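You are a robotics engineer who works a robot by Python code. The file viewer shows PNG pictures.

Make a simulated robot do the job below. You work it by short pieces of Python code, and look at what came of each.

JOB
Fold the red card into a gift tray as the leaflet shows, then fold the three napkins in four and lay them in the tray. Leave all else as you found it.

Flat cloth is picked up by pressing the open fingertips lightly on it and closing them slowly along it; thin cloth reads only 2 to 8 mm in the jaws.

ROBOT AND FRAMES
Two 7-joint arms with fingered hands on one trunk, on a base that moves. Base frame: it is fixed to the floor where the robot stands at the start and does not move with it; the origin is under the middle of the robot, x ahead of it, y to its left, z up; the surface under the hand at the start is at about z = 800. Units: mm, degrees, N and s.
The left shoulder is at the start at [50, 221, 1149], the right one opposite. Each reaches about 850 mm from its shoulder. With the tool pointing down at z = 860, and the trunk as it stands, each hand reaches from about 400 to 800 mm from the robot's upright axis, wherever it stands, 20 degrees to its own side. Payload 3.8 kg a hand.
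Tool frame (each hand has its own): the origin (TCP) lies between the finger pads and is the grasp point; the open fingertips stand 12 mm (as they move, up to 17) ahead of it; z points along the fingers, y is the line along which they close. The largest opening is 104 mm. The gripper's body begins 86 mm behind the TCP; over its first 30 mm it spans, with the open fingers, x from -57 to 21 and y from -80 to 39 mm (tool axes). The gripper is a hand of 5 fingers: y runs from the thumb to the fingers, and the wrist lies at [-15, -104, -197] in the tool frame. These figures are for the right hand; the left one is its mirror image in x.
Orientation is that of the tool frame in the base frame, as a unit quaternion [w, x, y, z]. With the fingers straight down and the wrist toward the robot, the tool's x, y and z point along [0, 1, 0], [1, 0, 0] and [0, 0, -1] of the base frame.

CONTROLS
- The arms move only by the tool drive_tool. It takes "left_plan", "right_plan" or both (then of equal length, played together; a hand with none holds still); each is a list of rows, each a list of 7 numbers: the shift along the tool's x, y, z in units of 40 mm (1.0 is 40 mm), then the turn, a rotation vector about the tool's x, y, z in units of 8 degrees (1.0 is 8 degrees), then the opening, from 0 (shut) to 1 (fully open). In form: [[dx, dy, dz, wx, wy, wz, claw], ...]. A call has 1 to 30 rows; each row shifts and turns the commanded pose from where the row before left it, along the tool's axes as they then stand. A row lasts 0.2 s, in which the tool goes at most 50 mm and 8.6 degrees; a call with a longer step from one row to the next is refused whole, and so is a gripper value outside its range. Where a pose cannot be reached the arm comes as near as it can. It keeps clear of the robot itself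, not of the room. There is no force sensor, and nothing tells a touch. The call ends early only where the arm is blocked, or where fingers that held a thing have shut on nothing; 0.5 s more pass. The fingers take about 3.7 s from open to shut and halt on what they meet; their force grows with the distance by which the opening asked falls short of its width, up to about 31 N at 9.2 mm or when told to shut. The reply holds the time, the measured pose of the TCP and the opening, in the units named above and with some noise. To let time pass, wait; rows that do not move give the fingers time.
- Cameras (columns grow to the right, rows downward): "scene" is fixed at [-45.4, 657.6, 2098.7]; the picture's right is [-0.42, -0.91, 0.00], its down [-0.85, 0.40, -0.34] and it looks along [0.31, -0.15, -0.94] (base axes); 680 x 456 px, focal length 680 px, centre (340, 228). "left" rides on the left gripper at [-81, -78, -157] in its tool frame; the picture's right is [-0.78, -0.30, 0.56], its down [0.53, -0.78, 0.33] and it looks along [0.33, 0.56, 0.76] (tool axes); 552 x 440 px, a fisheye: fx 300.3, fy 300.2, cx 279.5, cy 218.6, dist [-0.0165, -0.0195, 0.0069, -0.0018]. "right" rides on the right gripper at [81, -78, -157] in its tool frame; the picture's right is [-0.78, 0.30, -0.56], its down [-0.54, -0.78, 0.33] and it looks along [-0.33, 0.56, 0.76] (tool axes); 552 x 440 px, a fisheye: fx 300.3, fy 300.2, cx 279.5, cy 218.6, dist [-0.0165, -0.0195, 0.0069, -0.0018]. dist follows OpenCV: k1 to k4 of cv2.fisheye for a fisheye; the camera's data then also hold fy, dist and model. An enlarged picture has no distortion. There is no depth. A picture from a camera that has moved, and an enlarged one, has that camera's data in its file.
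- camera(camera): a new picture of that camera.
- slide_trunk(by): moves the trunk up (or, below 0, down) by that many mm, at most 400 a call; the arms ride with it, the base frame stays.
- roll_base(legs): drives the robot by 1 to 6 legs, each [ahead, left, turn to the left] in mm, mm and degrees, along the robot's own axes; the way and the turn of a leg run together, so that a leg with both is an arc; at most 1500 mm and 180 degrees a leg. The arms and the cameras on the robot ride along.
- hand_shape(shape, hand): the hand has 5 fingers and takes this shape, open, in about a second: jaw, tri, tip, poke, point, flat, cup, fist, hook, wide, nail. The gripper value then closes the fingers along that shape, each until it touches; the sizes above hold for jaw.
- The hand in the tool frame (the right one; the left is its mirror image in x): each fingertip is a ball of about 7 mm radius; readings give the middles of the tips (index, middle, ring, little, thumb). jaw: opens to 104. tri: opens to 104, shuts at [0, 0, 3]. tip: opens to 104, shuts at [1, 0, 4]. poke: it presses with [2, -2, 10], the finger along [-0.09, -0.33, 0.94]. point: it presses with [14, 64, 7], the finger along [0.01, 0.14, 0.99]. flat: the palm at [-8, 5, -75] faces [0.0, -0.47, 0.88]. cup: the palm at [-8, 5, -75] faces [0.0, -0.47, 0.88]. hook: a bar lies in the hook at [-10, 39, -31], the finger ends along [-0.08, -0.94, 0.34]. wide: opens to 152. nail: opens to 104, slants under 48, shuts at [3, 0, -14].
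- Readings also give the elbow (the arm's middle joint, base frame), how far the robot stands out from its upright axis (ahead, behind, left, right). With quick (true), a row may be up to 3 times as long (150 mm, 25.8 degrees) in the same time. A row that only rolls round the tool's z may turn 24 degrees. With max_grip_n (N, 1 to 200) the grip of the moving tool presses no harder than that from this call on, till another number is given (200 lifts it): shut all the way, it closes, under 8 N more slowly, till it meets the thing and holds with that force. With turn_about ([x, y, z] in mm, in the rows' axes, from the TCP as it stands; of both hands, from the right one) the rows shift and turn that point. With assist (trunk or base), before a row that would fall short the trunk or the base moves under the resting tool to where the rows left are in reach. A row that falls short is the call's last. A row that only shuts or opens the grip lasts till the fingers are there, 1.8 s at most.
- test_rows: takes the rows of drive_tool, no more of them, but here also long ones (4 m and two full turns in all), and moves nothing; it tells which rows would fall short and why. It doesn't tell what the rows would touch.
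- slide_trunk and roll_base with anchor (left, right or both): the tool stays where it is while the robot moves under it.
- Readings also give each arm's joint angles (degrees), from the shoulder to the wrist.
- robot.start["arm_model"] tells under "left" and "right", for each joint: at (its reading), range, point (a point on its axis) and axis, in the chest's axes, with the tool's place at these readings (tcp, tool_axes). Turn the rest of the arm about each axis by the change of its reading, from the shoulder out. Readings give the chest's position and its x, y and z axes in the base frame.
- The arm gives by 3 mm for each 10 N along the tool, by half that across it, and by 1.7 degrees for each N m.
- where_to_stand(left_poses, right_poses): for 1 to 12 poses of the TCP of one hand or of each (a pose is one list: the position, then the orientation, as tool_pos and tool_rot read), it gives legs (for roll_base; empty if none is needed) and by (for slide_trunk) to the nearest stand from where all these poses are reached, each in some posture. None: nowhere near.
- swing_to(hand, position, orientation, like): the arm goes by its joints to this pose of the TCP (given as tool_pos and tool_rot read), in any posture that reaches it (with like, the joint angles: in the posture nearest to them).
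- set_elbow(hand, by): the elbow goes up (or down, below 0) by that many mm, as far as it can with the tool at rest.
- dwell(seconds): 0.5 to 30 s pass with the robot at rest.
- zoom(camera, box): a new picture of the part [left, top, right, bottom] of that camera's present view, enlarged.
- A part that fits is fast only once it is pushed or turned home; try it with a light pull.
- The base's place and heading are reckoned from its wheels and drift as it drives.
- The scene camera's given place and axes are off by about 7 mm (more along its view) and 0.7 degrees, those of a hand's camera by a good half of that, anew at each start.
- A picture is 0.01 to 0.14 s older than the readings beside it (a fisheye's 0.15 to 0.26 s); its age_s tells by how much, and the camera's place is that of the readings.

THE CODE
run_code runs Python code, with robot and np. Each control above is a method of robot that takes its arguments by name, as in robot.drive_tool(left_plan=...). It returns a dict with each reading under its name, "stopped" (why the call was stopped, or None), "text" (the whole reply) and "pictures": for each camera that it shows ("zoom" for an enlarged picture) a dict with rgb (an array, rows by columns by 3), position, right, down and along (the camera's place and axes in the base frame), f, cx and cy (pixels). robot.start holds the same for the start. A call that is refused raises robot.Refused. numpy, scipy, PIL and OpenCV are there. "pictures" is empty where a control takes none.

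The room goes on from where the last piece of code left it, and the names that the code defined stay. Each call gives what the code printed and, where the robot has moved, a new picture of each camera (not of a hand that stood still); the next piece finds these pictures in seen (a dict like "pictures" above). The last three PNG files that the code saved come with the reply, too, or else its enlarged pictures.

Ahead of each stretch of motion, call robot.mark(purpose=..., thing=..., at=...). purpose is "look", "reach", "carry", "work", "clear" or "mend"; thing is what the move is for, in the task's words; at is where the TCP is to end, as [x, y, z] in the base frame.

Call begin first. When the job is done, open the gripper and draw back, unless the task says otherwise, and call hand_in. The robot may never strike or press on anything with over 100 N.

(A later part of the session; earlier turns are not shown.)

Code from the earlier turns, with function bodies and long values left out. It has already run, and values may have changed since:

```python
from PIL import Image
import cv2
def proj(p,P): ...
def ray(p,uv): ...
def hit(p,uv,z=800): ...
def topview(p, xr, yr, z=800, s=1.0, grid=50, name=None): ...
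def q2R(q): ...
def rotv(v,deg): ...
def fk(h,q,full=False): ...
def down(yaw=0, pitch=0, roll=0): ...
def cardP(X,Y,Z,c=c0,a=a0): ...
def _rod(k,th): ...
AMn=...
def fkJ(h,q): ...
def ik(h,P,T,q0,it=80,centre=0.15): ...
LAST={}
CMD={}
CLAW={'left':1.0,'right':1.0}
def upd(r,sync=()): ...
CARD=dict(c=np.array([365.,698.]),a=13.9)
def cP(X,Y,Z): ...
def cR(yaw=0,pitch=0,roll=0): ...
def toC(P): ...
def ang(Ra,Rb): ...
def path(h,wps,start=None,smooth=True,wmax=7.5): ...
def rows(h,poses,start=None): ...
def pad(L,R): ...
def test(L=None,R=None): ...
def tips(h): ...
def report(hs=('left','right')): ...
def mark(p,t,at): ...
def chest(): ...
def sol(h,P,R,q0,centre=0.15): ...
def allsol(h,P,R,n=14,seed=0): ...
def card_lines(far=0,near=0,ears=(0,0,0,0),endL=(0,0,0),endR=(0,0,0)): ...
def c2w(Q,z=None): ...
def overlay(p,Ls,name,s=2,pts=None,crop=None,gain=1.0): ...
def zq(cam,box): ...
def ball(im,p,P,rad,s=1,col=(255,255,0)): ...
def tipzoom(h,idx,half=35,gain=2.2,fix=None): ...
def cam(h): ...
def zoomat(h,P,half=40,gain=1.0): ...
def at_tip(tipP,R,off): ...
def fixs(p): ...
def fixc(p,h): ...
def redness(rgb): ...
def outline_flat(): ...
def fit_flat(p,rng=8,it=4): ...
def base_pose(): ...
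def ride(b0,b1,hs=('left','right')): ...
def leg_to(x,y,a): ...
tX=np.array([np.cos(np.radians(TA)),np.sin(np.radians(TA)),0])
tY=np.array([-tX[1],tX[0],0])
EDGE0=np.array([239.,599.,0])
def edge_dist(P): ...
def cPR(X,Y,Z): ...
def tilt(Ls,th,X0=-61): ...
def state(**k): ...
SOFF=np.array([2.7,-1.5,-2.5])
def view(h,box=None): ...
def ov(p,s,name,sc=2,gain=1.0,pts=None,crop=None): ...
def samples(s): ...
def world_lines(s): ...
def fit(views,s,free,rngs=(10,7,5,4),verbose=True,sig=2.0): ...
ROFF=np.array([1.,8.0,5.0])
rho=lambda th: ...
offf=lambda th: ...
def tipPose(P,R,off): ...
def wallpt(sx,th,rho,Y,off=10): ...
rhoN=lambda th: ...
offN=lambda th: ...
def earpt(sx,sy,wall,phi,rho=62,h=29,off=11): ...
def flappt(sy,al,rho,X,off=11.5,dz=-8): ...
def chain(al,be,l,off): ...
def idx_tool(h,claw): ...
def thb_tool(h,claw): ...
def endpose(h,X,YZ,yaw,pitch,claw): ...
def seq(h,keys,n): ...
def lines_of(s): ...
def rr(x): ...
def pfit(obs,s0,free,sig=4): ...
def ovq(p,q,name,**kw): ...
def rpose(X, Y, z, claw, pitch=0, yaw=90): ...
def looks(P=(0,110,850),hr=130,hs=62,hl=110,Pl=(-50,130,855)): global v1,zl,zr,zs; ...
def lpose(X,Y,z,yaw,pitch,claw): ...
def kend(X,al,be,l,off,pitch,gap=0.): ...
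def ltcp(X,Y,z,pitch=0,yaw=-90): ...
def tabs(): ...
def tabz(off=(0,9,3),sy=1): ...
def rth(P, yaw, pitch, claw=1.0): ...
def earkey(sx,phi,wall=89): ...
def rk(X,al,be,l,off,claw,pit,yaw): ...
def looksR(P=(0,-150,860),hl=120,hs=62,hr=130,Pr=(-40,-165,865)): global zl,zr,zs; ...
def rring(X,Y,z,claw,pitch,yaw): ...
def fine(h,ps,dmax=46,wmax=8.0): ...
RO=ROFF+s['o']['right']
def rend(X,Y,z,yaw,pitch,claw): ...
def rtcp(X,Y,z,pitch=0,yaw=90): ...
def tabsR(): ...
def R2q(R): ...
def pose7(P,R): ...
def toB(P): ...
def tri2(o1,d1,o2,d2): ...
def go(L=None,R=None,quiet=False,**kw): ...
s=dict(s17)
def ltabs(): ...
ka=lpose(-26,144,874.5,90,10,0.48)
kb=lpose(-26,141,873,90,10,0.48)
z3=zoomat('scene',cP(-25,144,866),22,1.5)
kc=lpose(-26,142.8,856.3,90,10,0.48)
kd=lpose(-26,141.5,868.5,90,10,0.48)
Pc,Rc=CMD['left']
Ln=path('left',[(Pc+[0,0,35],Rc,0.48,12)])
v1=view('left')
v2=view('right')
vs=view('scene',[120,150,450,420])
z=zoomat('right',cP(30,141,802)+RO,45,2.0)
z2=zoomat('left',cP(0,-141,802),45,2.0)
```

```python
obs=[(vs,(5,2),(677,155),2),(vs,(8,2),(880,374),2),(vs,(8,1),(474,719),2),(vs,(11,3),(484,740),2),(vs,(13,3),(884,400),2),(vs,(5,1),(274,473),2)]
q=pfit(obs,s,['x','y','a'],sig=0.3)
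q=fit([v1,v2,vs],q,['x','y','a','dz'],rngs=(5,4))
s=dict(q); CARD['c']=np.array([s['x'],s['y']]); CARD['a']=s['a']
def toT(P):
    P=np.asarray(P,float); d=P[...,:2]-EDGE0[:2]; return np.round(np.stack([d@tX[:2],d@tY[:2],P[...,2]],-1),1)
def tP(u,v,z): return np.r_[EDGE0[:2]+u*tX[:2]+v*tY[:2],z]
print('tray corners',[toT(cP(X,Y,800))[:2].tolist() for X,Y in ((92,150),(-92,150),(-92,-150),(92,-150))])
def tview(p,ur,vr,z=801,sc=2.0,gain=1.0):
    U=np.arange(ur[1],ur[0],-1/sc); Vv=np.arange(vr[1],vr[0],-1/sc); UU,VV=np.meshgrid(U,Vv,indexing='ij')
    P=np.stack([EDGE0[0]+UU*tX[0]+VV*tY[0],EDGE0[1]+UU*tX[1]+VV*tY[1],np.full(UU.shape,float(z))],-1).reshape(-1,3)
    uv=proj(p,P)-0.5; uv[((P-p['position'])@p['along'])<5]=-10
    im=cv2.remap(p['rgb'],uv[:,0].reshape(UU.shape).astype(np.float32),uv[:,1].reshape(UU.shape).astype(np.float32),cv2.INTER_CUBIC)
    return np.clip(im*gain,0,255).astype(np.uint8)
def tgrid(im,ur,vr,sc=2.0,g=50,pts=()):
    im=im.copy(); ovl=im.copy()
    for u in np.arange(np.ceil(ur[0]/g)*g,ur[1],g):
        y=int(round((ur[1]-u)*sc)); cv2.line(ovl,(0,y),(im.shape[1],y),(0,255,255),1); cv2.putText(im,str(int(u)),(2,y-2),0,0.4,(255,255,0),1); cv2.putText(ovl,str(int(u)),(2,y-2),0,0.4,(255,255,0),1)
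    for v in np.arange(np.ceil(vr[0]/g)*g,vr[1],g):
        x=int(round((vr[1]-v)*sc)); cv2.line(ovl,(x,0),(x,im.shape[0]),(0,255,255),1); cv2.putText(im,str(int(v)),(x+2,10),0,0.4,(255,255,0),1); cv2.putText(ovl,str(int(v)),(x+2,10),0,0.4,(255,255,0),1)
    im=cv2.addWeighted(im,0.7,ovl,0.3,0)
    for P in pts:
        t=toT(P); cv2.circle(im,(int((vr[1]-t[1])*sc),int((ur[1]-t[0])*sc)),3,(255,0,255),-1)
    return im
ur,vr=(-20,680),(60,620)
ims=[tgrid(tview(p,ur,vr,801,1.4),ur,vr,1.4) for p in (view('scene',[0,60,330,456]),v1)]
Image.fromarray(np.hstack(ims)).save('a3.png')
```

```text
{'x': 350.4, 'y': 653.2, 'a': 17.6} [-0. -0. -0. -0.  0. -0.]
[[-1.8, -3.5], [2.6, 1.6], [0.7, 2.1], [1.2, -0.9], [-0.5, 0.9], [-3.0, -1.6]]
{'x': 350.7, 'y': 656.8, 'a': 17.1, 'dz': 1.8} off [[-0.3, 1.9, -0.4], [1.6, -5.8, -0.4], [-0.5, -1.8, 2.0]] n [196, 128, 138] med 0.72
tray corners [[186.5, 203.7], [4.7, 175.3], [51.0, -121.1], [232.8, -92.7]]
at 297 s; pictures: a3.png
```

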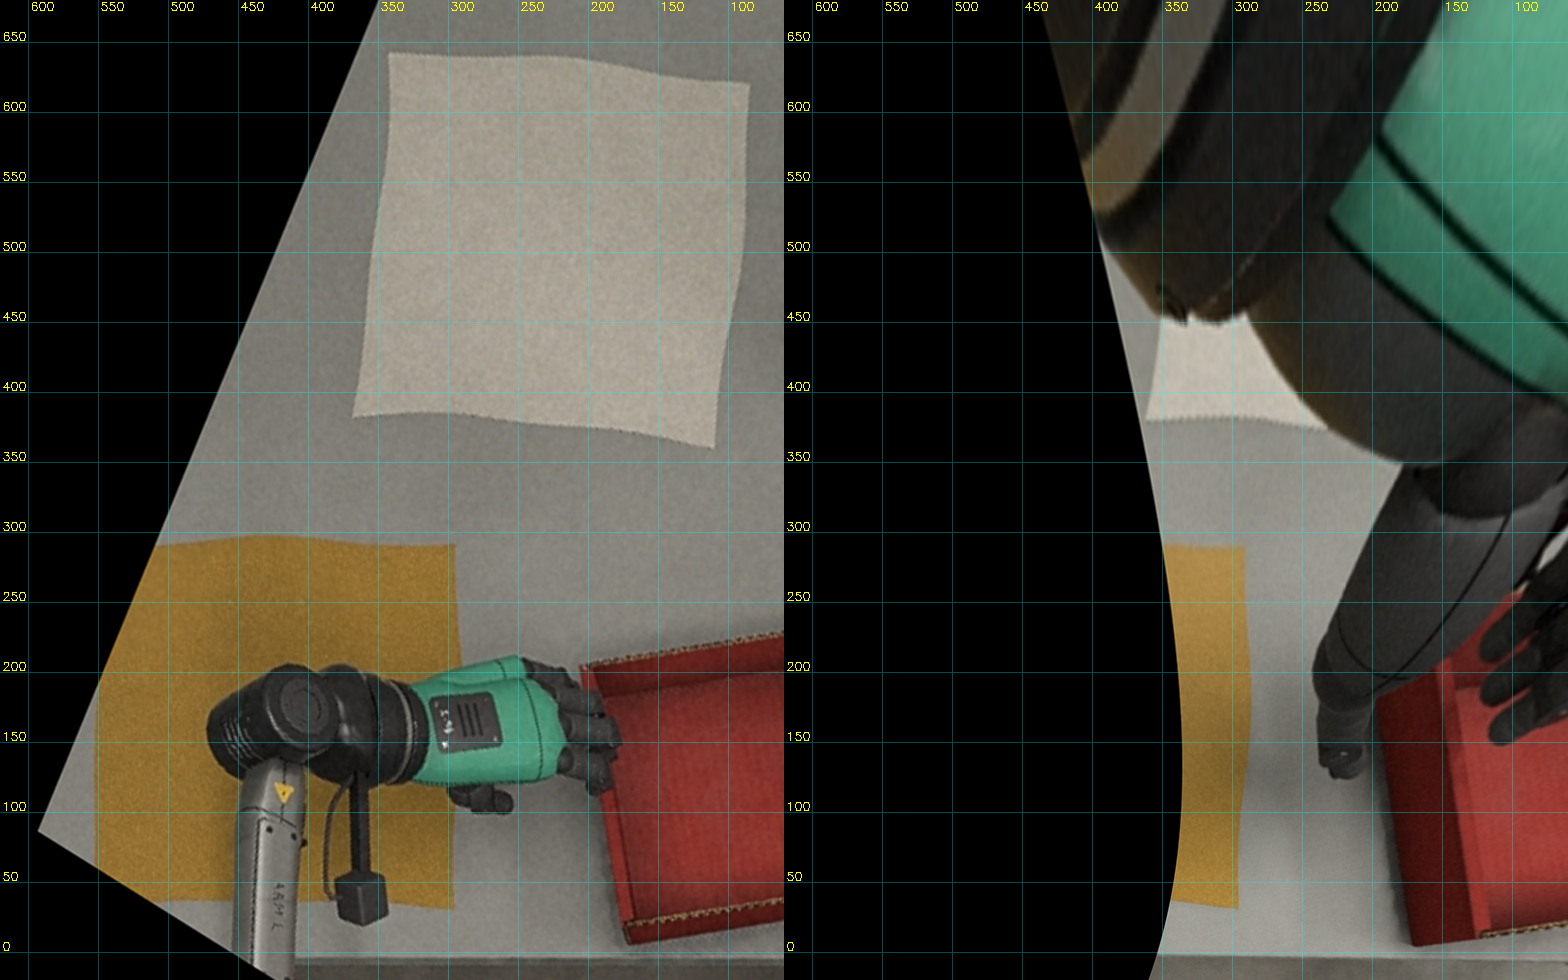

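```python
def rP(x,y,z,b=None):
    b=base_pose() if b is None else b; a=np.radians(b[2]); return np.array([b[0]+x*np.cos(a)-y*np.sin(a),b[1]+x*np.sin(a)+y*np.cos(a),z])
def rR(yaw=0,pitch=0,roll=0,b=None): return down((base_pose() if b is None else b)[2]+yaw,pitch,roll)
TA=8.2
def tR(yaw=0,pitch=0,roll=0): return down(TA+yaw,pitch,roll)
print([AMn[h]['rg'].tolist() for h in ('left',)])
Pl,Rl=CMD['left']; Pr,Rr0=CMD['right']
Ln=path('left',[(rP(464,307,925),rR(0,1.5),0.55,30)])
Rn=path('right',[(Pr+[0,0,25]-10*tX,None,0.5,25),(rP(464,100,930),rR(0,1.5),0.55,25)])
Ln=path('left',[(rP(464,307,930),rR(0,1.5),0.55,30,len(Rn))])
print(len(Ln),len(Rn)); test(Ln,Rn)
for h,P in (('left',rP(464,307,812)),('right',rP(464,110,812))):
    for o in allsol(h,P,rR(0,1.5)): print(h,np.round(o[0]),round(o[1]),np.round(o[2]))
```

```text
[[[-66.0, 170.0], [-23.0, 147.0], [-147.0, 147.0], [2.0, 144.0], [-164.0, 164.0], [-115.0, 115.0], [-172.0, 172.0]]]
15 15
test 15 rows: right hand would fall short: row 11, 12, 13, 14, 15 (row 11: joint 5, 7 at its end (1 is at the shoulder); short by 12.0 mm and 4.0 degrees; another posture of the arm reaches the last pose; with assist the robot looks for a place from which the rows are in reach)
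left fingertips at the last pose, as now bent (base frame): [[165.0, 905.0, 927.0], [160.0, 922.0, 927.0], [156.0, 937.0, 931.0], [154.0, 952.0, 943.0], [100.0, 894.0, 927.0]]
right fingertips at the last pose, as now bent (base frame): [[216.0, 717.0, 927.0], [220.0, 700.0, 927.0], [224.0, 684.0, 931.0], [230.0, 671.0, 944.0], [154.0, 695.0, 926.0]]
left [ 29.  71. -55. 111.  29. -45.  57.] 33 [-267.  991. 1123.]
left [ -2.  17.   7. 111.  18. -67.  -0.] 33 [-285.  800.  943.]
left [  47.   73.  -76.  111. -152.   42. -116.] 12 [-253.  998. 1147.]
left [ -66.  121.   25.  111. -163.   32.  -76.] 0 [-168.  991. 1254.]
left [ 108.  -23.  147.  111.  -29.  -49. -126.] 0 [  27.  689. 1266.]
right [  85.    0. -117.   85. -140.   68.  -72.] 23 [ 121.  385. 1163.]
right [ 35.   0. -62.  85.  -7. -81.  63.] 23 [  2. 353. 980.]
at 297 s; pictures: scene
```

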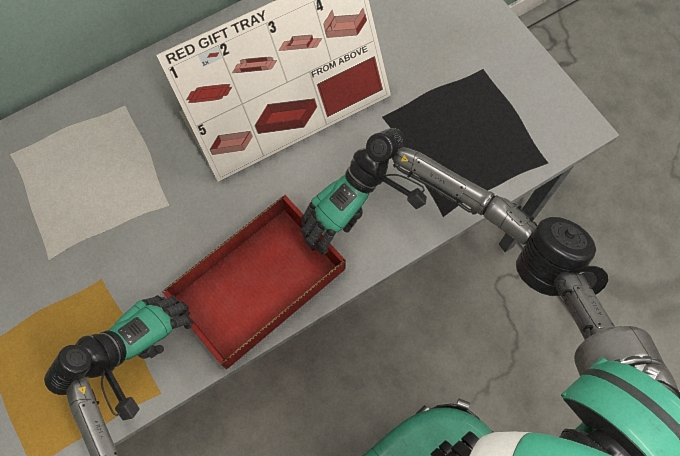

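```python
import inspect
r=robot.camera(camera='scene')
from PIL import Image
Image.fromarray(r['pictures']['scene']['rgb']).resize((1360,912)).save('s.png')
print(r['text'][:1500])
```

```text
taken
at 297 s; pictures: s.png
```

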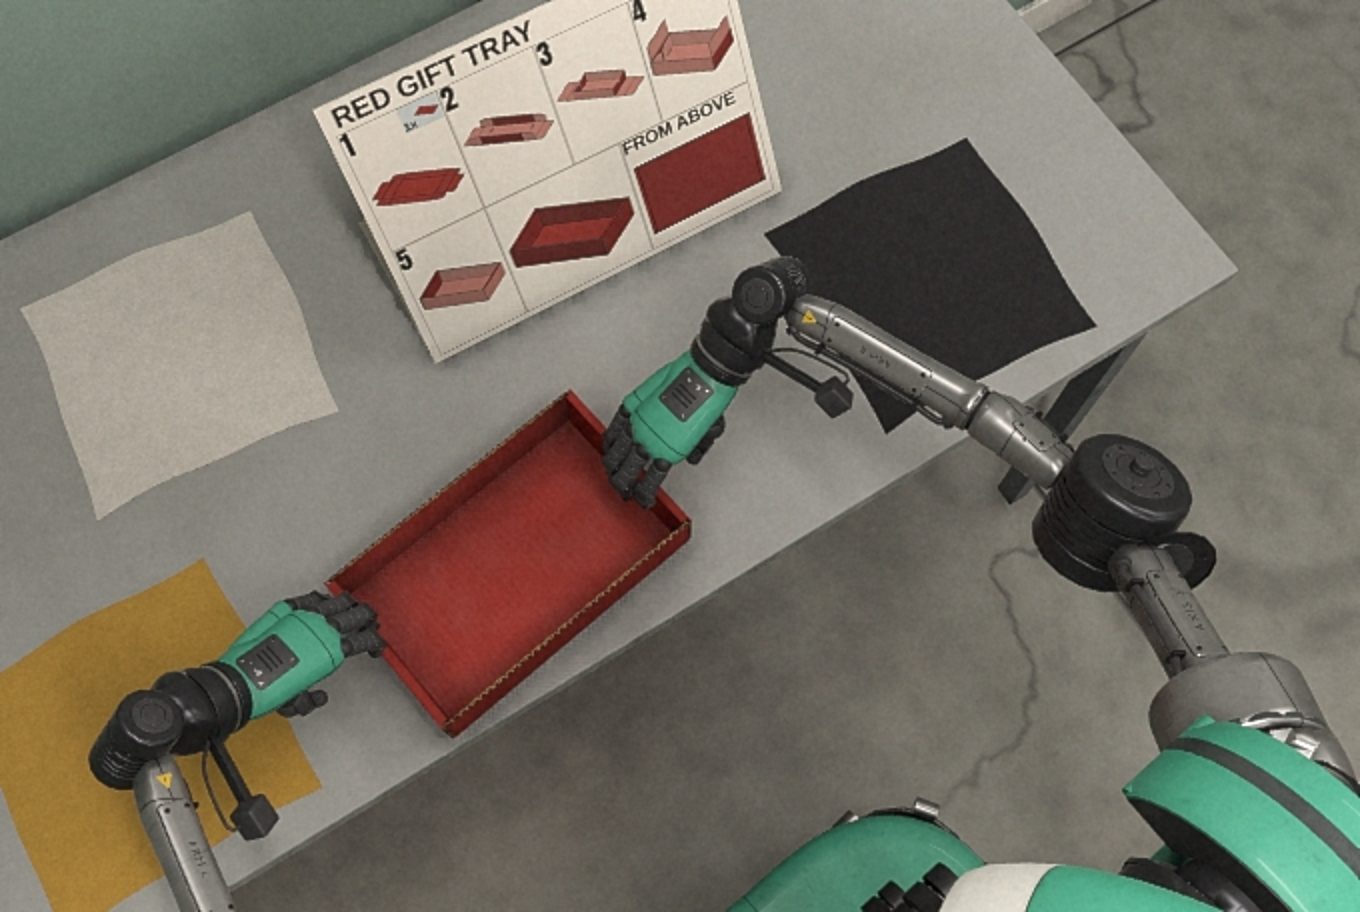

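```python
print(CLAW, base_pose())
for (x,y,z) in [(464,-98,930),(464,0,930),(520,-98,930),(560,-98,930)]:
    for pit in (1.5,15):
        P0=CMD['right'][0]
        R=path('right',[(P0+[0,0,35],None,None,35),(rP(x,y,z),rR(0,pit),0.55,35)])
        print((x,y,z,pit),end=' '); test(None,R)
for (x,y) in [(464,-98),(464,100),(520,-98)]:
    print(x,y,[(np.round(q).tolist(),round(m,1)) for q,m,el in allsol('right',rP(x,y,815),rR(0,1.5))])
print(AMn['right']['rg'])
```

```text
{'left': np.float64(0.48), 'right': 0.48} [-237.   490.2   14.6]
(464, -98, 930, 1.5) test 14 rows: right hand would fall short: row 12, 13, 14 (row 12: joint 5, 7 at its end (1 is at the shoulder); short by 13.0 mm and 7.0 degrees; another posture of the arm reaches the last pose; with assist the robot looks for a place from which the rows are in reach)
right fingertips at the last pose, as now bent (base frame): [[266.0, 526.0, 927.0], [270.0, 509.0, 927.0], [274.0, 493.0, 931.0], [281.0, 480.0, 944.0], [205.0, 503.0, 926.0]]
(464, -98, 930, 15) test 14 rows: right hand would fall short: row 12, 13, 14 (row 12: joint 5, 7 at its end (1 is at the shoulder); short by 14.0 mm and 8.0 degrees; another posture of the arm reaches the last pose; with assist the robot looks for a place from which the rows are in reach)
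right fingertips at the last pose, as now bent (base frame): [[266.0, 526.0, 934.0], [270.0, 509.0, 934.0], [273.0, 492.0, 938.0], [277.0, 479.0, 951.0], [206.0, 504.0, 918.0]]
(464, 0, 930, 1.5) test 14 rows: right hand would fall short: row 11, 12, 13, 14 (row 11: joint 5, 7 at its end (1 is at the shoulder); short by 16.0 mm and 6.0 degrees; another posture of the arm reaches the last pose; with assist the robot looks for a place from which the rows are in reach)
right fingertips at the last pose, as now bent (base frame): [[241.0, 620.0, 927.0], [245.0, 604.0, 927.0], [249.0, 587.0, 931.0], [256.0, 574.0, 944.0], [180.0, 598.0, 926.0]]
(464, 0, 930, 15) test 14 rows: right hand would fall short: row 11, 12, 13, 14 (row 11: joint 5, 7 at its end (1 is at the shoulder); short by 16.0 mm and 6.0 degrees; another posture of the arm reaches the last pose; with assist the robot looks for a place from which the rows are in reach)
right fingertips at the last pose, as now bent (base frame): [[241.0, 620.0, 934.0], [245.0, 604.0, 934.0], [248.0, 587.0, 938.0], [251.0, 573.0, 951.0], [181.0, 598.0, 918.0]]
(520, -98, 930, 1.5) test 14 rows: right hand would fall short: row 12, 13, 14 (row 12: joint 5, 7 at its end (1 is at the shoulder); short by 9.0 mm and 8.0 degrees; another posture of the arm reaches the last pose; with assist the robot looks for a place from which the rows are in reach)
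right fingertips at the last pose, as now bent (base frame): [[320.0, 540.0, 927.0], [324.0, 523.0, 927.0], [329.0, 507.0, 931.0], [335.0, 494.0, 944.0], [259.0, 517.0, 926.0]]
(520, -98, 930, 15) test 14 rows: right hand would fall short: row 12, 13, 14 (row 12: joint 5, 7 at its end (1 is at the shoulder); short by 8.0 mm and 7.0 degrees; another posture of the arm reaches the last pose; with assist the robot looks for a place from which the rows are in reach)
right fingertips at the last pose, as now bent (base frame): [[320.0, 540.0, 934.0], [324.0, 523.0, 934.0], [328.0, 506.0, 938.0], [331.0, 493.0, 951.0], [260.0, 518.0, 918.0]]
(560, -98, 930, 1.5) test 14 rows: right hand would fall short: row 12, 13, 14 (row 12: joint 5, 7 at its end (1 is at the shoulder); short by 6.0 mm and 7.0 degrees; another posture of the arm reaches the last pose; with assist the robot looks for a place from which the rows are in reach)
right fingertips at the last pose, as now bent (base frame): [[359.0, 550.0, 927.0], [363.0, 533.0, 926.0], [367.0, 517.0, 930.0], [373.0, 504.0, 944.0], [297.0, 528.0, 926.0]]
(560, -98, 930, 15) test 14 rows: right hand would fall short: row 12, 13, 14 (row 12: joint 5, 7 at its end (1 is at the shoulder); short by 5.0 mm and 7.0 degrees; another posture of the arm reaches the last pose; with assist the robot looks for a place from which the rows are in reach)
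right fingertips at the last pose, as now bent (base frame): [[359.0, 550.0, 934.0], [363.0, 533.0, 934.0], [366.0, 517.0, 938.0], [369.0, 503.0, 952.0], [299.0, 528.0, 918.0]]
464 -98 [([7.0, 13.0, -26.0, 111.0, -6.0, -74.0, 30.0], np.float64(32.6)), ([39.0, 42.0, -66.0, 111.0, 13.0, -72.0, 68.0], np.float64(32.6)), ([75.0, 43.0, -107.0, 111.0, -157.0, 64.0, -87.0], np.float64(7.1))]
464 100 [([33.0, 1.0, -61.0, 87.0, -7.0, -82.0, 62.0], np.float64(24.4)), ([86.0, 2.0, -118.0, 87.0, -140.0, 68.0, -72.0], np.float64(23.8))]
520 -98 [([50.0, 38.0, -72.0, 100.0, 20.0, -66.0, 67.0], np.float64(44.2)), ([17.0, 13.0, -28.0, 100.0, -1.0, -72.0, 31.0], np.float64(35.9)), ([78.0, 39.0, -106.0, 100.0, -151.0, 58.0, -92.0], np.float64(13.1))]
[[ -66.  170.]
 [ -23.  147.]
 [-147.  147.]
 [   2.  144.]
 [-164.  164.]
 [-115.  115.]
 [-172.  172.]]
at 297 s; pictures: scene
```

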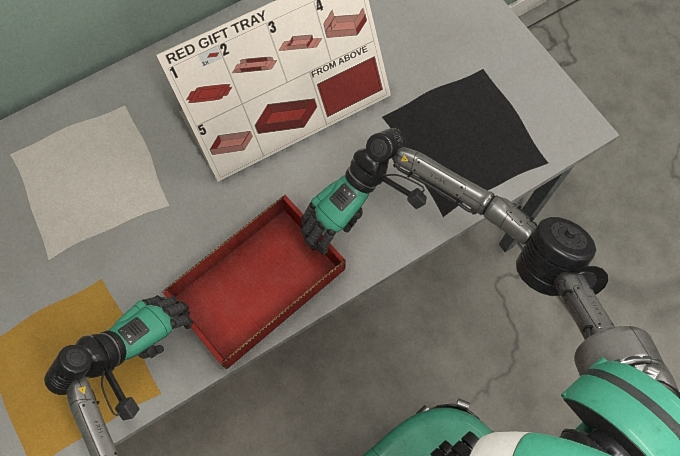

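```python
c,C=chest()
P0,R0=CMD['right']
q0,e,m,el=sol('right',P0+[0,0,50],R0,LAST['right_joint angles'])
for tgt in [(464,100,960),(464,-98,960),(470,-40,960)]:
    q1,e,m,el=sol('right',rP(*tgt),rR(0,1.5),[35,10,-62,95,-7,-81,63]); print(tgt,np.round(q1),e)
    for t in np.linspace(0,1,9):
        P,T=fk('right',q0+(q1-q0)*t); Pw=c+C@P; print('  ',np.round(toT(Pw)),np.round((C@T)[:,2],2))
print('left',np.round(toT(CMD['left'][0])))
```

```text
(464, 100, 960) [ 64.   8. -73.  99.  23. -98.  75.] 3.398547766087887e-13
   [  91. -115.  946.] [-0.06  0.16 -0.98]
   [118.  -8. 985.] [ 0.09  0.46 -0.88]
   [ 138.   71. 1036.] [ 0.21  0.65 -0.73]
   [ 153.  118. 1075.] [ 0.33  0.73 -0.6 ]
   [ 160.  141. 1089.] [ 0.42  0.71 -0.57]
   [ 150.  149. 1073.] [ 0.45  0.61 -0.65]
   [ 115.  149. 1035.] [ 0.39  0.47 -0.79]
   [ 50. 138. 991.] [ 0.23  0.27 -0.93]
   [-37. 111. 960.] [ 0.03  0.01 -1.  ]
(464, -98, 960) [ 52.  44. -59. 124.  29. -89.  64.] 1.3901437978314557e-13
   [  91. -115.  946.] [-0.06  0.16 -0.98]
   [116. -37. 989.] [ 0.1   0.47 -0.88]
   [ 138.   10. 1042.] [ 0.24  0.66 -0.71]
   [ 157.   25. 1084.] [ 0.38  0.72 -0.58]
   [ 169.   17. 1100.] [ 0.49  0.67 -0.55]
   [ 164.   -2. 1084.] [ 0.53  0.57 -0.63]
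   [ 133.  -26. 1044.] [ 0.45  0.42 -0.78]
   [ 72. -52. 997.] [ 0.27  0.24 -0.93]
   [-15. -86. 960.] [ 0.03  0.01 -1.  ]
(470, -40, 960) [ 56.  33. -64. 118.  26. -93.  67.] 2.6082806093338e-13
   [  91. -115.  946.] [-0.06  0.16 -0.98]
   [117. -27. 988.] [ 0.1   0.47 -0.88]
   [ 138.   30. 1041.] [ 0.24  0.66 -0.71]
   [ 156.   56. 1083.] [ 0.37  0.72 -0.59]
   [ 167.   57. 1098.] [ 0.48  0.68 -0.55]
   [ 162.   45. 1082.] [ 0.51  0.58 -0.64]
   [ 131.   28. 1042.] [ 0.44  0.43 -0.79]
   [ 70.   6. 996.] [ 0.26  0.25 -0.93]
   [-15. -27. 960.] [ 0.03  0.01 -1.  ]
left [ 89. 219. 900.]
at 297 s; pictures: none, as the robot has not moved
```

```python
tgtb=np.r_[tP(-300,330,0)[:2],TA]
mark('reach','yellow napkin',tP(164,522,935))
PL=CMD['left'][0]; PR=CMD['right'][0]
L=path('left',[(PL+[0,0,30],None,None,30),(rP(464,192,945),rR(0,1.5),0.55,35)])
R=path('right',[(PR+[0,0,55],None,0.55,25)])
t=test(L,R)
if 'fall short' not in t['text']:
    go(L,R,quiet=True)
    r=robot.swing_to(hand='right',position=rP(464,-5,950).tolist(),orientation=list(map(float,R2q(rR(0,1.5)))),like=[45,25,-62,108,10,-83,63]); upd(r,('left','right')); print(r['stopped'])
    if not r['stopped']:
        r=robot.roll_base(legs=[leg_to(*tgtb)]); upd(r,('left','right')); print(r['stopped'],base_pose())
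    for h in('left','right'): print(h,np.round(toT(CMD[h][0]),1),LAST[h+'_joint angles'])
```

```text
test 13 rows: left hand would fall short: row 11, 12, 13 (row 11: joint 5, 7 at its end (1 is at the shoulder); short by 3.0 mm and 2.0 degrees; another posture of the arm reaches the last pose; with assist the robot looks for a place from which the rows are in reach)
left fingertips at the last pose, as now bent (base frame): [[194.0, 794.0, 942.0], [190.0, 811.0, 942.0], [186.0, 826.0, 946.0], [183.0, 841.0, 958.0], [130.0, 783.0, 941.0]]
right fingertips at the last pose, as now bent (base frame): [[329.0, 526.0, 952.0], [345.0, 531.0, 952.0], [361.0, 536.0, 956.0], [375.0, 541.0, 969.0], [355.0, 467.0, 942.0]]
at 297 s; pictures: scene
```

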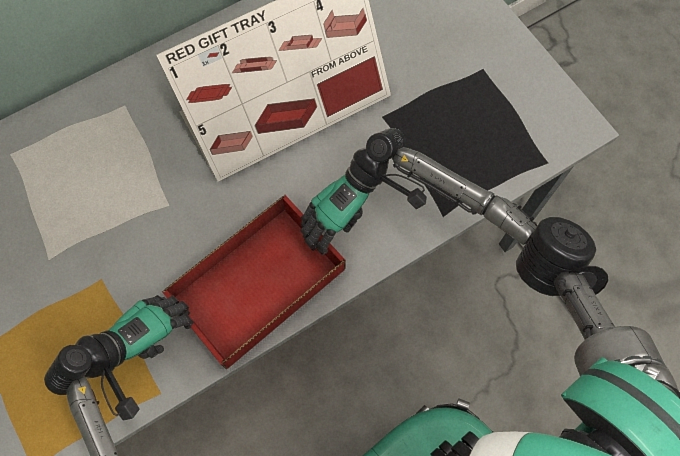

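```python
def track(h,poses,q0,show=True):
    q=np.array(q0,float); out=[]
    for P,R in poses:
        q,e,m,el=sol(h,P,R,q); out.append((q.copy(),e,m,el))
        if show: print('   ',np.round(q).astype(int).tolist(),'err %.1f margin %.0f'%(e,m),'elbow z %.0f'%el[2])
    return out
print(AMn['left']['rg'].tolist())
q0=[45,25,-62,108,10,-83,63]
for (x,y) in [(464,192),(400,40),(450,-100),(420,-250)]:
    print(x,y)
    track('left',[(rP(x,y,812),rR(a,1.5)) for a in (0,-30,-60,-90)]+[(rP(x,y,830),rR(-90,35))],q0)
```

```text
[[-66.0, 170.0], [-23.0, 147.0], [-147.0, 147.0], [2.0, 144.0], [-164.0, 164.0], [-115.0, 115.0], [-172.0, 172.0]]
464 192
    [30, 53, -56, 114, 18, -62, 61] err 0.0 margin 30 elbow z 1057
    [36, 60, -60, 109, 44, -41, 22] err 0.0 margin 35 elbow z 1090
    [41, 58, -60, 98, 84, -44, -36] err 0.0 margin 46 elbow z 1091
    [43, 48, -53, 83, 96, -67, -74] err 0.0 margin 48 elbow z 1067
    [28, 33, -21, 63, 111, -86, -99] err 0.0 margin 29 elbow z 1007
400 40
    [28, 31, -64, 117, 0, -82, 68] err 0.0 margin 27 elbow z 988
    [33, 41, -65, 118, 19, -60, 41] err 0.0 margin 26 elbow z 1021
    [41, 45, -68, 111, 51, -47, 0] err 0.0 margin 33 elbow z 1050
    [46, 41, -67, 100, 81, -56, -47] err 0.0 margin 44 elbow z 1052
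    [16, 30, -29, 90, 104, -66, -85] err 0.0 margin 49 elbow z 976
450 -100
    [42, 5, -73, 88, 1, -83, 72] err 0.0 margin 28 elbow z 999
    [46, 14, -74, 93, 17, -64, 46] err 0.0 margin 37 elbow z 1012
    [51, 18, -74, 88, 46, -50, 6] err 0.0 margin 41 elbow z 1033
    [54, 13, -71, 75, 76, -56, -43] err 0.0 margin 36 elbow z 1045
    [32, 12, -42, 72, 98, -57, -82] err 0.0 margin 35 elbow z 977
420 -250
    [52, -23, -85, 54, 7, -79, 84] err 14.6 margin 0 elbow z 1052
    [53, -13, -84, 67, 16, -63, 56] err 0.0 margin 10 elbow z 1041
    [55, -8, -82, 66, 40, -49, 17] err 0.0 margin 15 elbow z 1049
    [59, -12, -79, 51, 75, -49, -37] err 0.0 margin 11 elbow z 1069
    [39, -3, -57, 59, 98, -42, -80] err 0.0 margin 20 elbow z 996
at 297 s; pictures: none, as the robot has not moved
```

```python
mark('reach','yellow napkin',tP(164,522,945))
PL=CMD['left'][0]; PR=CMD['right'][0]
L=path('left',[(PL+[0,0,50],None,0.55,25)])
R=path('right',[(PR+[0,0,55],None,0.55,28)])
go(L,R,quiet=True)
r=robot.swing_to(hand='left',position=rP(464,192,950).tolist(),orientation=list(map(float,R2q(rR(0,1.5)))),like=[30,53,-56,114,18,-68,61]); upd(r,('left','right')); print(r['stopped'])
if not r['stopped']:
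    r=robot.swing_to(hand='right',position=rP(464,-5,950).tolist(),orientation=list(map(float,R2q(rR(0,1.5)))),like=[45,25,-62,108,10,-83,63]); upd(r,('left','right')); print(r['stopped'])
if not r['stopped']:
    r=robot.roll_base(legs=[leg_to(*tgtb)]); upd(r,('left','right')); print(r['stopped'],base_pose())
for h in('left','right'): print(h,np.round(toT(CMD[h][0]),1),LAST[h+'_joint angles'])
ims=[]
for h in('left','right','scene'):
    p=view(h); ims.append(tgrid(tview(p,(-20,360),(200,620),801,1.5),(-20,360),(200,620),1.5,50,[CMD['left'][0],CMD['right'][0]]))
Image.fromarray(np.hstack(ims)).save('a.png')
```

```text
None
None
None [-108.1  893.6    8.2]
left [162.3 526.7 949.3] [39.1, 57.1, -45.2, 126.6, 34.3, -79.3, 55.2]
right [160.3 330.1 949.2] [49.6, 23.7, -60.5, 114.8, 17.7, -97.3, 63.9]
at 310 s; pictures: scene, right, left, a.png
```

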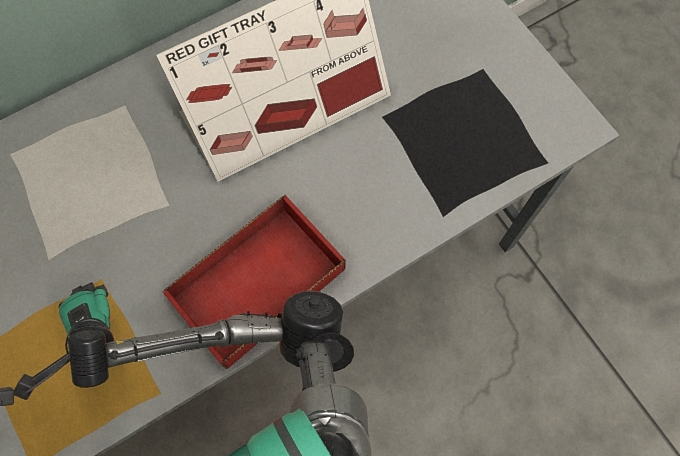

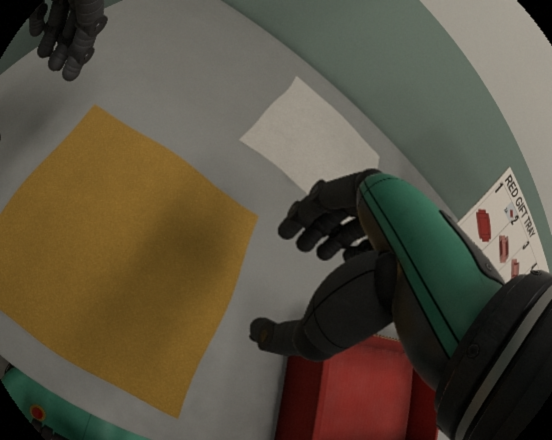

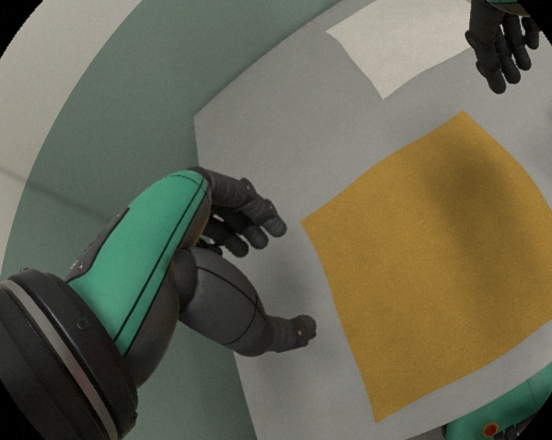

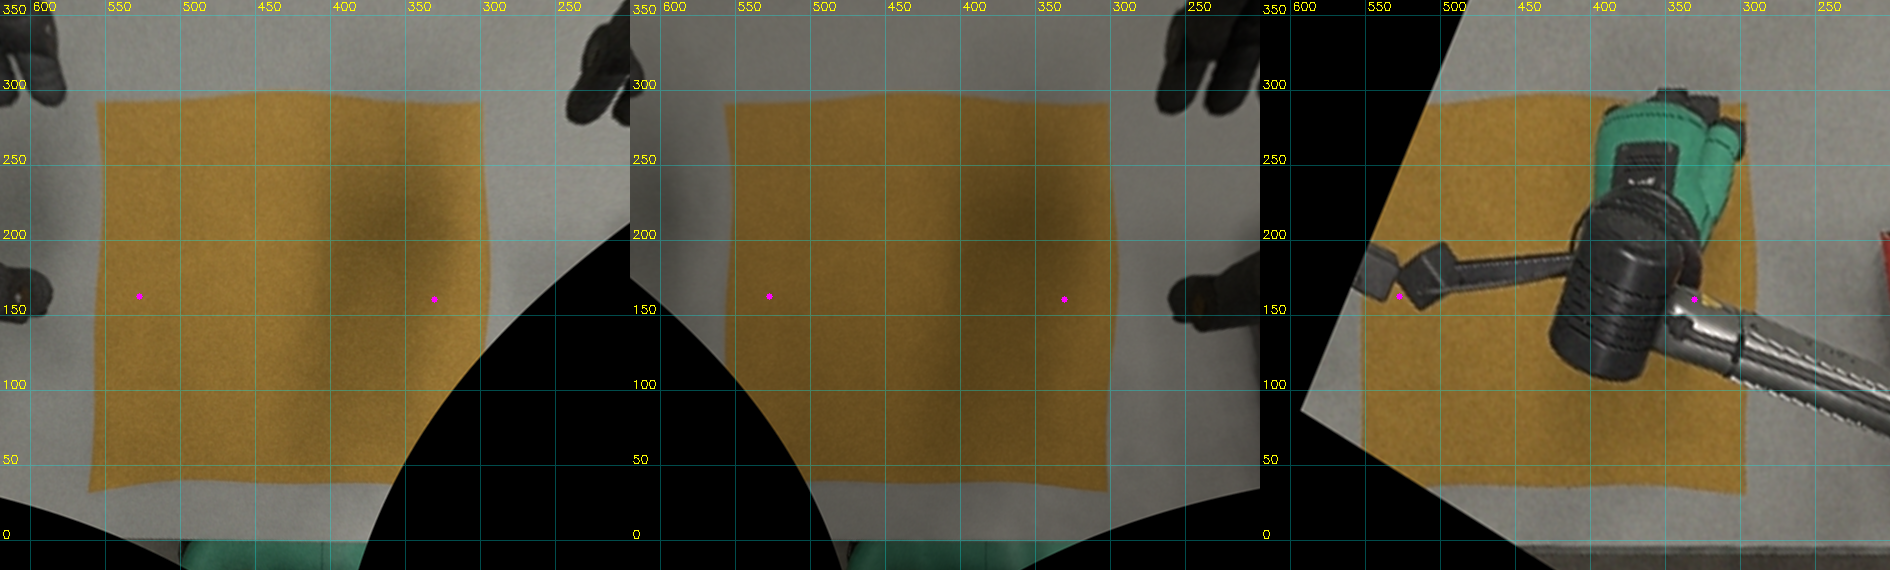

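```python
print(ROFF,SOFF)
for c_ in (1,0.8,0.55,0.4,0.3,0.2,0.1,0): print(c_,np.round(idx_tool('left',c_),1),np.round(thb_tool('left',c_),1))
print(LAST['left_fingertips'],LAST['right_fingertips'])
def rep(hs=('left','right')):
    for h in hs:
        P=np.array(LAST[h+'_tool_pos']);R=q2R(LAST[h+'_tool_rot'])
        print(h,'T',np.round(toT(P),1),'meas-cmd',np.round(P-CMD[h][0],1),'rot %.1f'%ang(R,CMD[h][1]),'grip',LAST[h+'_grip_width'],'tips z',np.round(tips(h)[:,2],1).tolist(),'q',np.round(LAST[h+'_joint angles']).astype(int).tolist())
RXY=np.r_[ROFF[:2],0]
mark('reach','yellow napkin',tP(164,527,812))
L=path('left',[(tP(164,528,840),tR(0,1.5),0.55,35),(tP(164,528,818),None,None,11)])
R=path('right',[(tP(164,328,844)+RXY*[1,0,0],tR(0,1.5),0.55,35),(tP(164,328,822)+RXY*[1,0,0],None,None,11)])
go(L,R,quiet=True); rep()
```

```text
[1. 8. 5.] [ 2.7 -1.5 -2.5]
1 [-5.8 58.3  3.2] [  0.3 -59.6   2.4]
0.8 [-5.8 47.9  3.2] [  0.3 -49.2   2.4]
0.55 [-5.8 34.9  3.2] [  0.3 -36.2   2.4]
0.4 [-5.8 27.1  3.2] [  0.3 -28.4   2.4]
0.3 [-5.8 21.9  3.2] [  0.3 -23.2   2.4]
0.2 [-5.8 16.7  3.2] [  0.3 -18.    2.4]
0.1 [-5.8 11.5  3.2] [  0.3 -12.8   2.4]
0 [-5.8  6.3  3.2] [ 0.3 -7.6  2.4]
[[-6.1, 36.0, 4.4], [10.5, 36.3, 4.5], [26.7, 36.0, 0.3], [42.4, 37.9, -11.9], [0.4, -36.9, 3.4]] [[6.5, 36.1, 3.8], [-10.7, 34.5, 3.7], [-28.5, 36.1, 0.0], [-42.2, 37.7, -13.2], [-0.2, -37.2, 2.7]]
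left T [163.8 527.2 818.8] meas-cmd [-0.1 -0.8  0.8] rot 0.4 grip 57.0 tips z [815.4, 815.3, 819.6, 831.9, 814.4] q [28, 52, -52, 114, 18, -64, 59]
right T [164.7 327.6 822.6] meas-cmd [-0.2 -0.3  0.6] rot 0.3 grip 56.0 tips z [819.9, 819.9, 823.6, 836.8, 818.8] q [41, 25, -68, 104, 8, -79, 68]
at 312 s; pictures: scene, right, left
```

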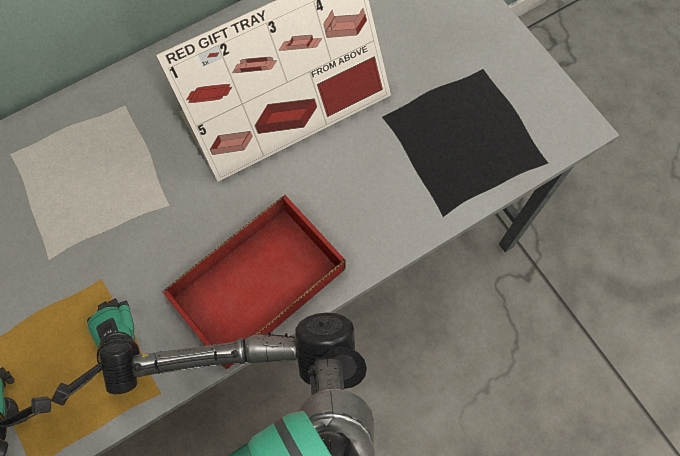

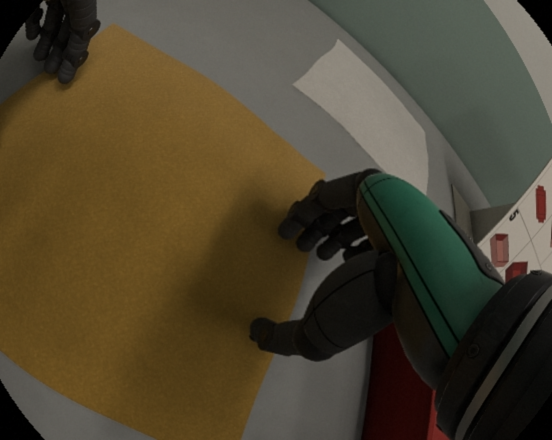

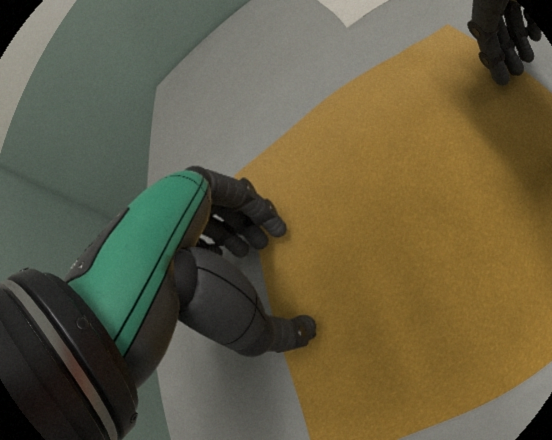

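```python
def dz(h): return LAST[h+'_tool_pos'][2]-CMD[h][0][2]
def touch(hs,first,step=1.5,thr=2.0,maxn=6,Rs=None):
    d={h:first for h in hs}
    for i in range(maxn):
        a={h:path(h,[(CMD[h][0]-[0,0,d[h]],None if Rs is None else Rs[h],None,4)]) for h in hs if d[h]>0}
        if not a: break
        go(a.get('left'),a.get('right'),quiet=True)
        print({h:(round(CMD[h][0][2],1),round(dz(h),1)) for h in hs})
        d={h:(step if dz(h)<thr else 0) for h in hs}
touch(('left','right'),8,step=2,thr=1.8,maxn=4,Rs={'left':tR(0,0.7),'right':tR(0,0.7)}); rep()
```

```text
{'left': (np.float64(810.0), np.float64(2.0)), 'right': (np.float64(814.0), np.float64(1.6))}
{'left': (np.float64(810.0), np.float64(1.9)), 'right': (np.float64(812.0), np.float64(3.5))}
left T [163.5 527.3 811.9] meas-cmd [-0.4 -0.8  1.9] rot 0.3 grip 57.0 tips z [807.9, 807.9, 812.2, 824.4, 808.0] q [28, 52, -52, 113, 18, -64, 58]
right T [165.8 328.  815.5] meas-cmd [0.8 0.3 3.5] rot 0.4 grip 56.0 tips z [812.3, 812.4, 816.1, 829.3, 812.2] q [41, 24, -67, 102, 8, -79, 68]
at 313 s; pictures: scene, right, left
```

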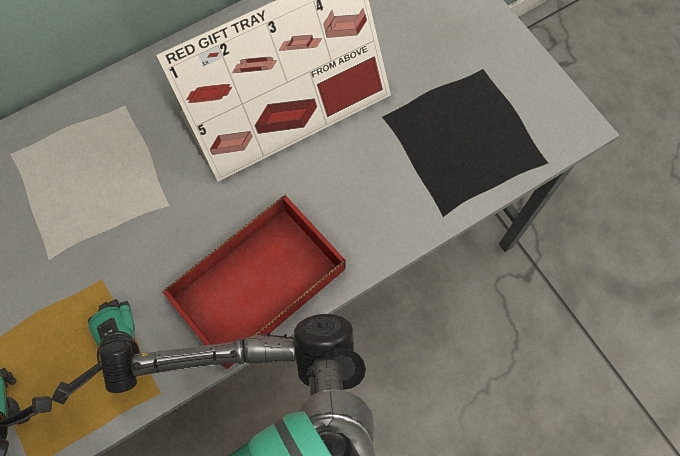

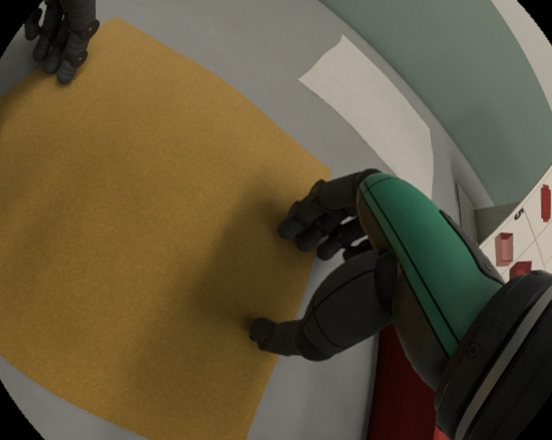

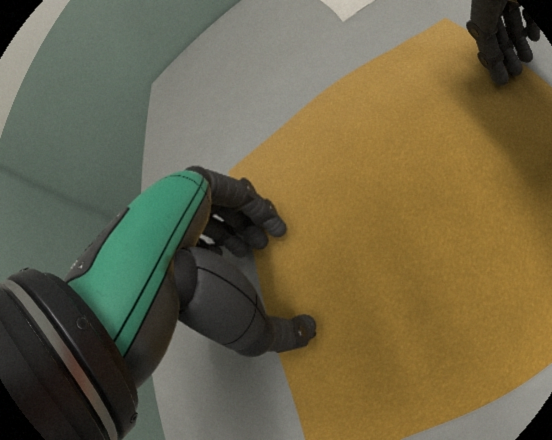

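```python
mark('work','yellow napkin',CMD['left'][0])
PL=CMD['left'][0].copy(); PL[2]=809.5; PR=CMD['right'][0].copy(); PR[2]=813.3
L=path('left',[(PL,None,0.51,4),(PL,None,0,4,13),(PL,None,0,4,2)],smooth=False)
R=path('right',[(PR,None,0.51,4),(PR,None,0,4,13),(PR,None,0,4,2)],smooth=False)
go(L,R,quiet=True); rep(); print(LAST['left_fingertips'],LAST['right_fingertips'])
a=view('left',[180,150,420,390]); b=view('right',[140,150,380,390])
Image.fromarray(np.hstack([np.clip(x['rgb']*1.4,0,255).astype(np.uint8) for x in (a,b)])).save('a.png')
```

```text
STOPPED stopped in row 2 (right hand): the held thing left the tool; the commanded pose is now the measured one
time_s: 314.5
left_tool_pos: [325.8, 1143.8, 812.5]
left_tool_rot: [0.003, 0.653, 0.757, 0.006]
left_grip_width: 50.8
left_shape: jaw
left_fingertips: [[-5.9, 31.8, 4.4], [10.5, 32.2, 4.3], [27.4, 32.0, 0.5], [42.8, 33.7, -12.1], [-0.2, -35.7, 4.0]]
left_joint angles: [28.1, 51.7, -52.1, 113.3, 18.4, -63.7, 58.2]
left_elbow: [-42.0, 1341.0, 1048.9]
right_tool_pos: [356.2, 947.2, 816.2]
right_tool_rot: [0.006, 0.653, 0.757, 0.007]
right_grip_width: 51.1
right_shape: jaw
right_fingertips: [[5.9, 32.0, 4.2], [-11.5, 32.5, 4.4], [-27.1, 32.1, -0.3], [-42.8, 34.1, -13.5], [0.1, -36.1, 2.8]]
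right_j
left T [163.6 526.8 812.5] meas-cmd [0. 0. 0.] rot 0.0 grip 50.8 tips z [808.5, 808.7, 812.5, 825.2, 808.0] q [28, 52, -52, 113, 18, -64, 58]
right T [165.7 327.9 816.2] meas-cmd [0. 0. 0.] rot 0.0 grip 51.1 tips z [812.6, 812.4, 817.1, 830.3, 812.7] q [41, 24, -67, 102, 8, -79, 68]
[[-5.9, 31.8, 4.4], [10.5, 32.2, 4.3], [27.4, 32.0, 0.5], [42.8, 33.7, -12.1], [-0.2, -35.7, 4.0]] [[5.9, 32.0, 4.2], [-11.5, 32.5, 4.4], [-27.1, 32.1, -0.3], [-42.8, 34.1, -13.5], [0.1, -36.1, 2.8]]
at 314 s; pictures: scene, right, left, a.png
```

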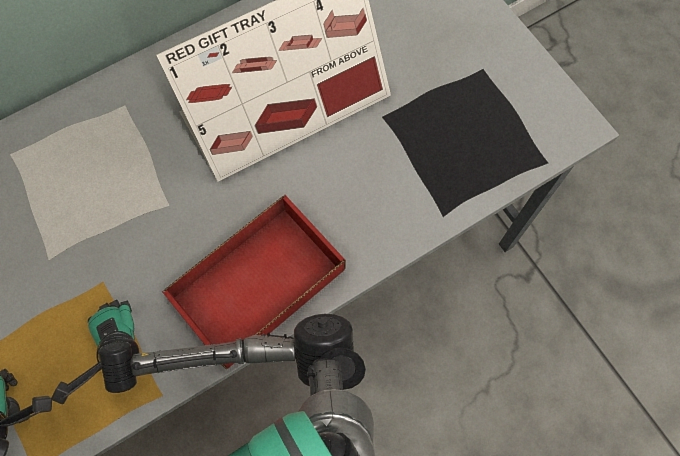

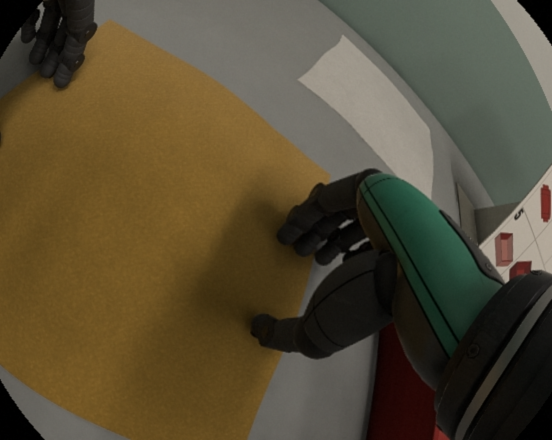

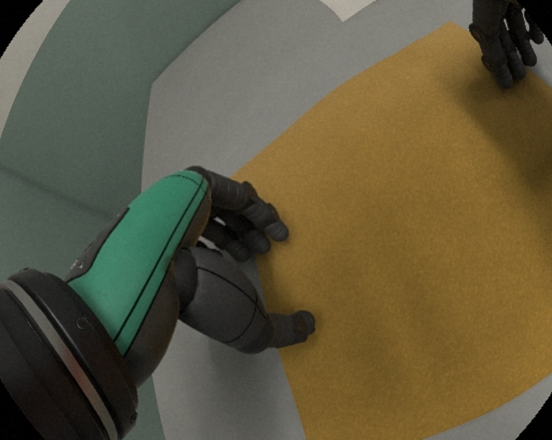

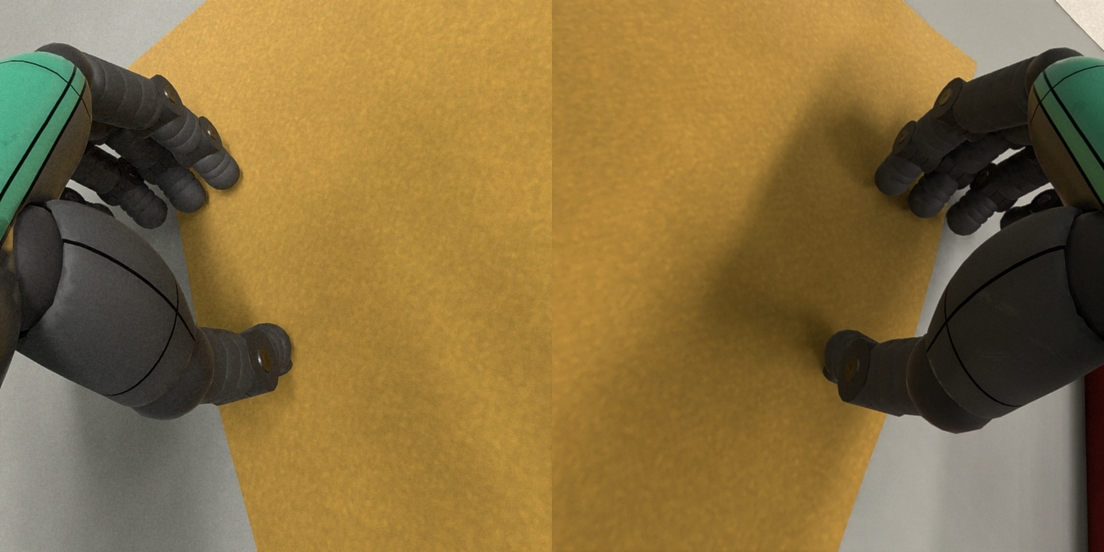

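```python
def tv(ur,vr,hs=('left','right','scene'),sc=1.5,z=801,gain=1.2,name='a.png'):
    ims=[tgrid(tview(view(h),ur,vr,z,sc,gain if h!='scene' else 1),ur,vr,sc,50,[CMD['left'][0],CMD['right'][0]]) for h in hs]
    Image.fromarray(np.hstack(ims)).save(name)
def hz(name='b.png',gain=1.4,hs=('left','right')):
    bx={'left':[180,150,420,390],'right':[140,150,380,390]}
    Image.fromarray(np.hstack([np.clip(view(h,bx[h])['rgb']*gain,0,255).astype(np.uint8) for h in hs])).save(name)
tv((-20,360),(200,620),name='c.png')
CLAW['left']=CLAW['right']=0.485
L=path('left',[(PL,None,0.485,4),(PL,None,0.3,4,5)],smooth=False)
R=path('right',[(PR,None,0.485,4),(PR,None,0.3,4,5)],smooth=False)
go(L,R,quiet=True); rep(); print(LAST['left_fingertips'],LAST['right_fingertips'])
tv((-20,360),(200,620)); hz()
```

```text
left T [164.9 527.8 811.8] meas-cmd [ 0.9 -0.1  2.3] rot 0.1 grip 32.9 tips z [807.3, 808.0, 813.0, 824.4, 808.4] q [28, 52, -52, 113, 18, -63, 58]
right T [165.8 328.3 815. ] meas-cmd [0.8 0.6 1.7] rot 0.1 grip 22.0 tips z [811.9, 812.9, 815.2, 828.0, 812.3] q [40, 24, -68, 102, 8, -78, 68]
[[-6.2, 23.2, 4.8], [10.7, 24.5, 4.2], [27.0, 22.9, -0.8], [42.2, 24.5, -12.2], [-0.6, -23.7, 3.1]] [[6.4, 15.8, 3.4], [-11.4, 20.0, 2.5], [-28.5, 13.4, 0.0], [-41.9, 16.0, -12.7], [0.1, -13.0, 2.4]]
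at 318 s; pictures: scene, right, left, c.png, a.png, b.png
```

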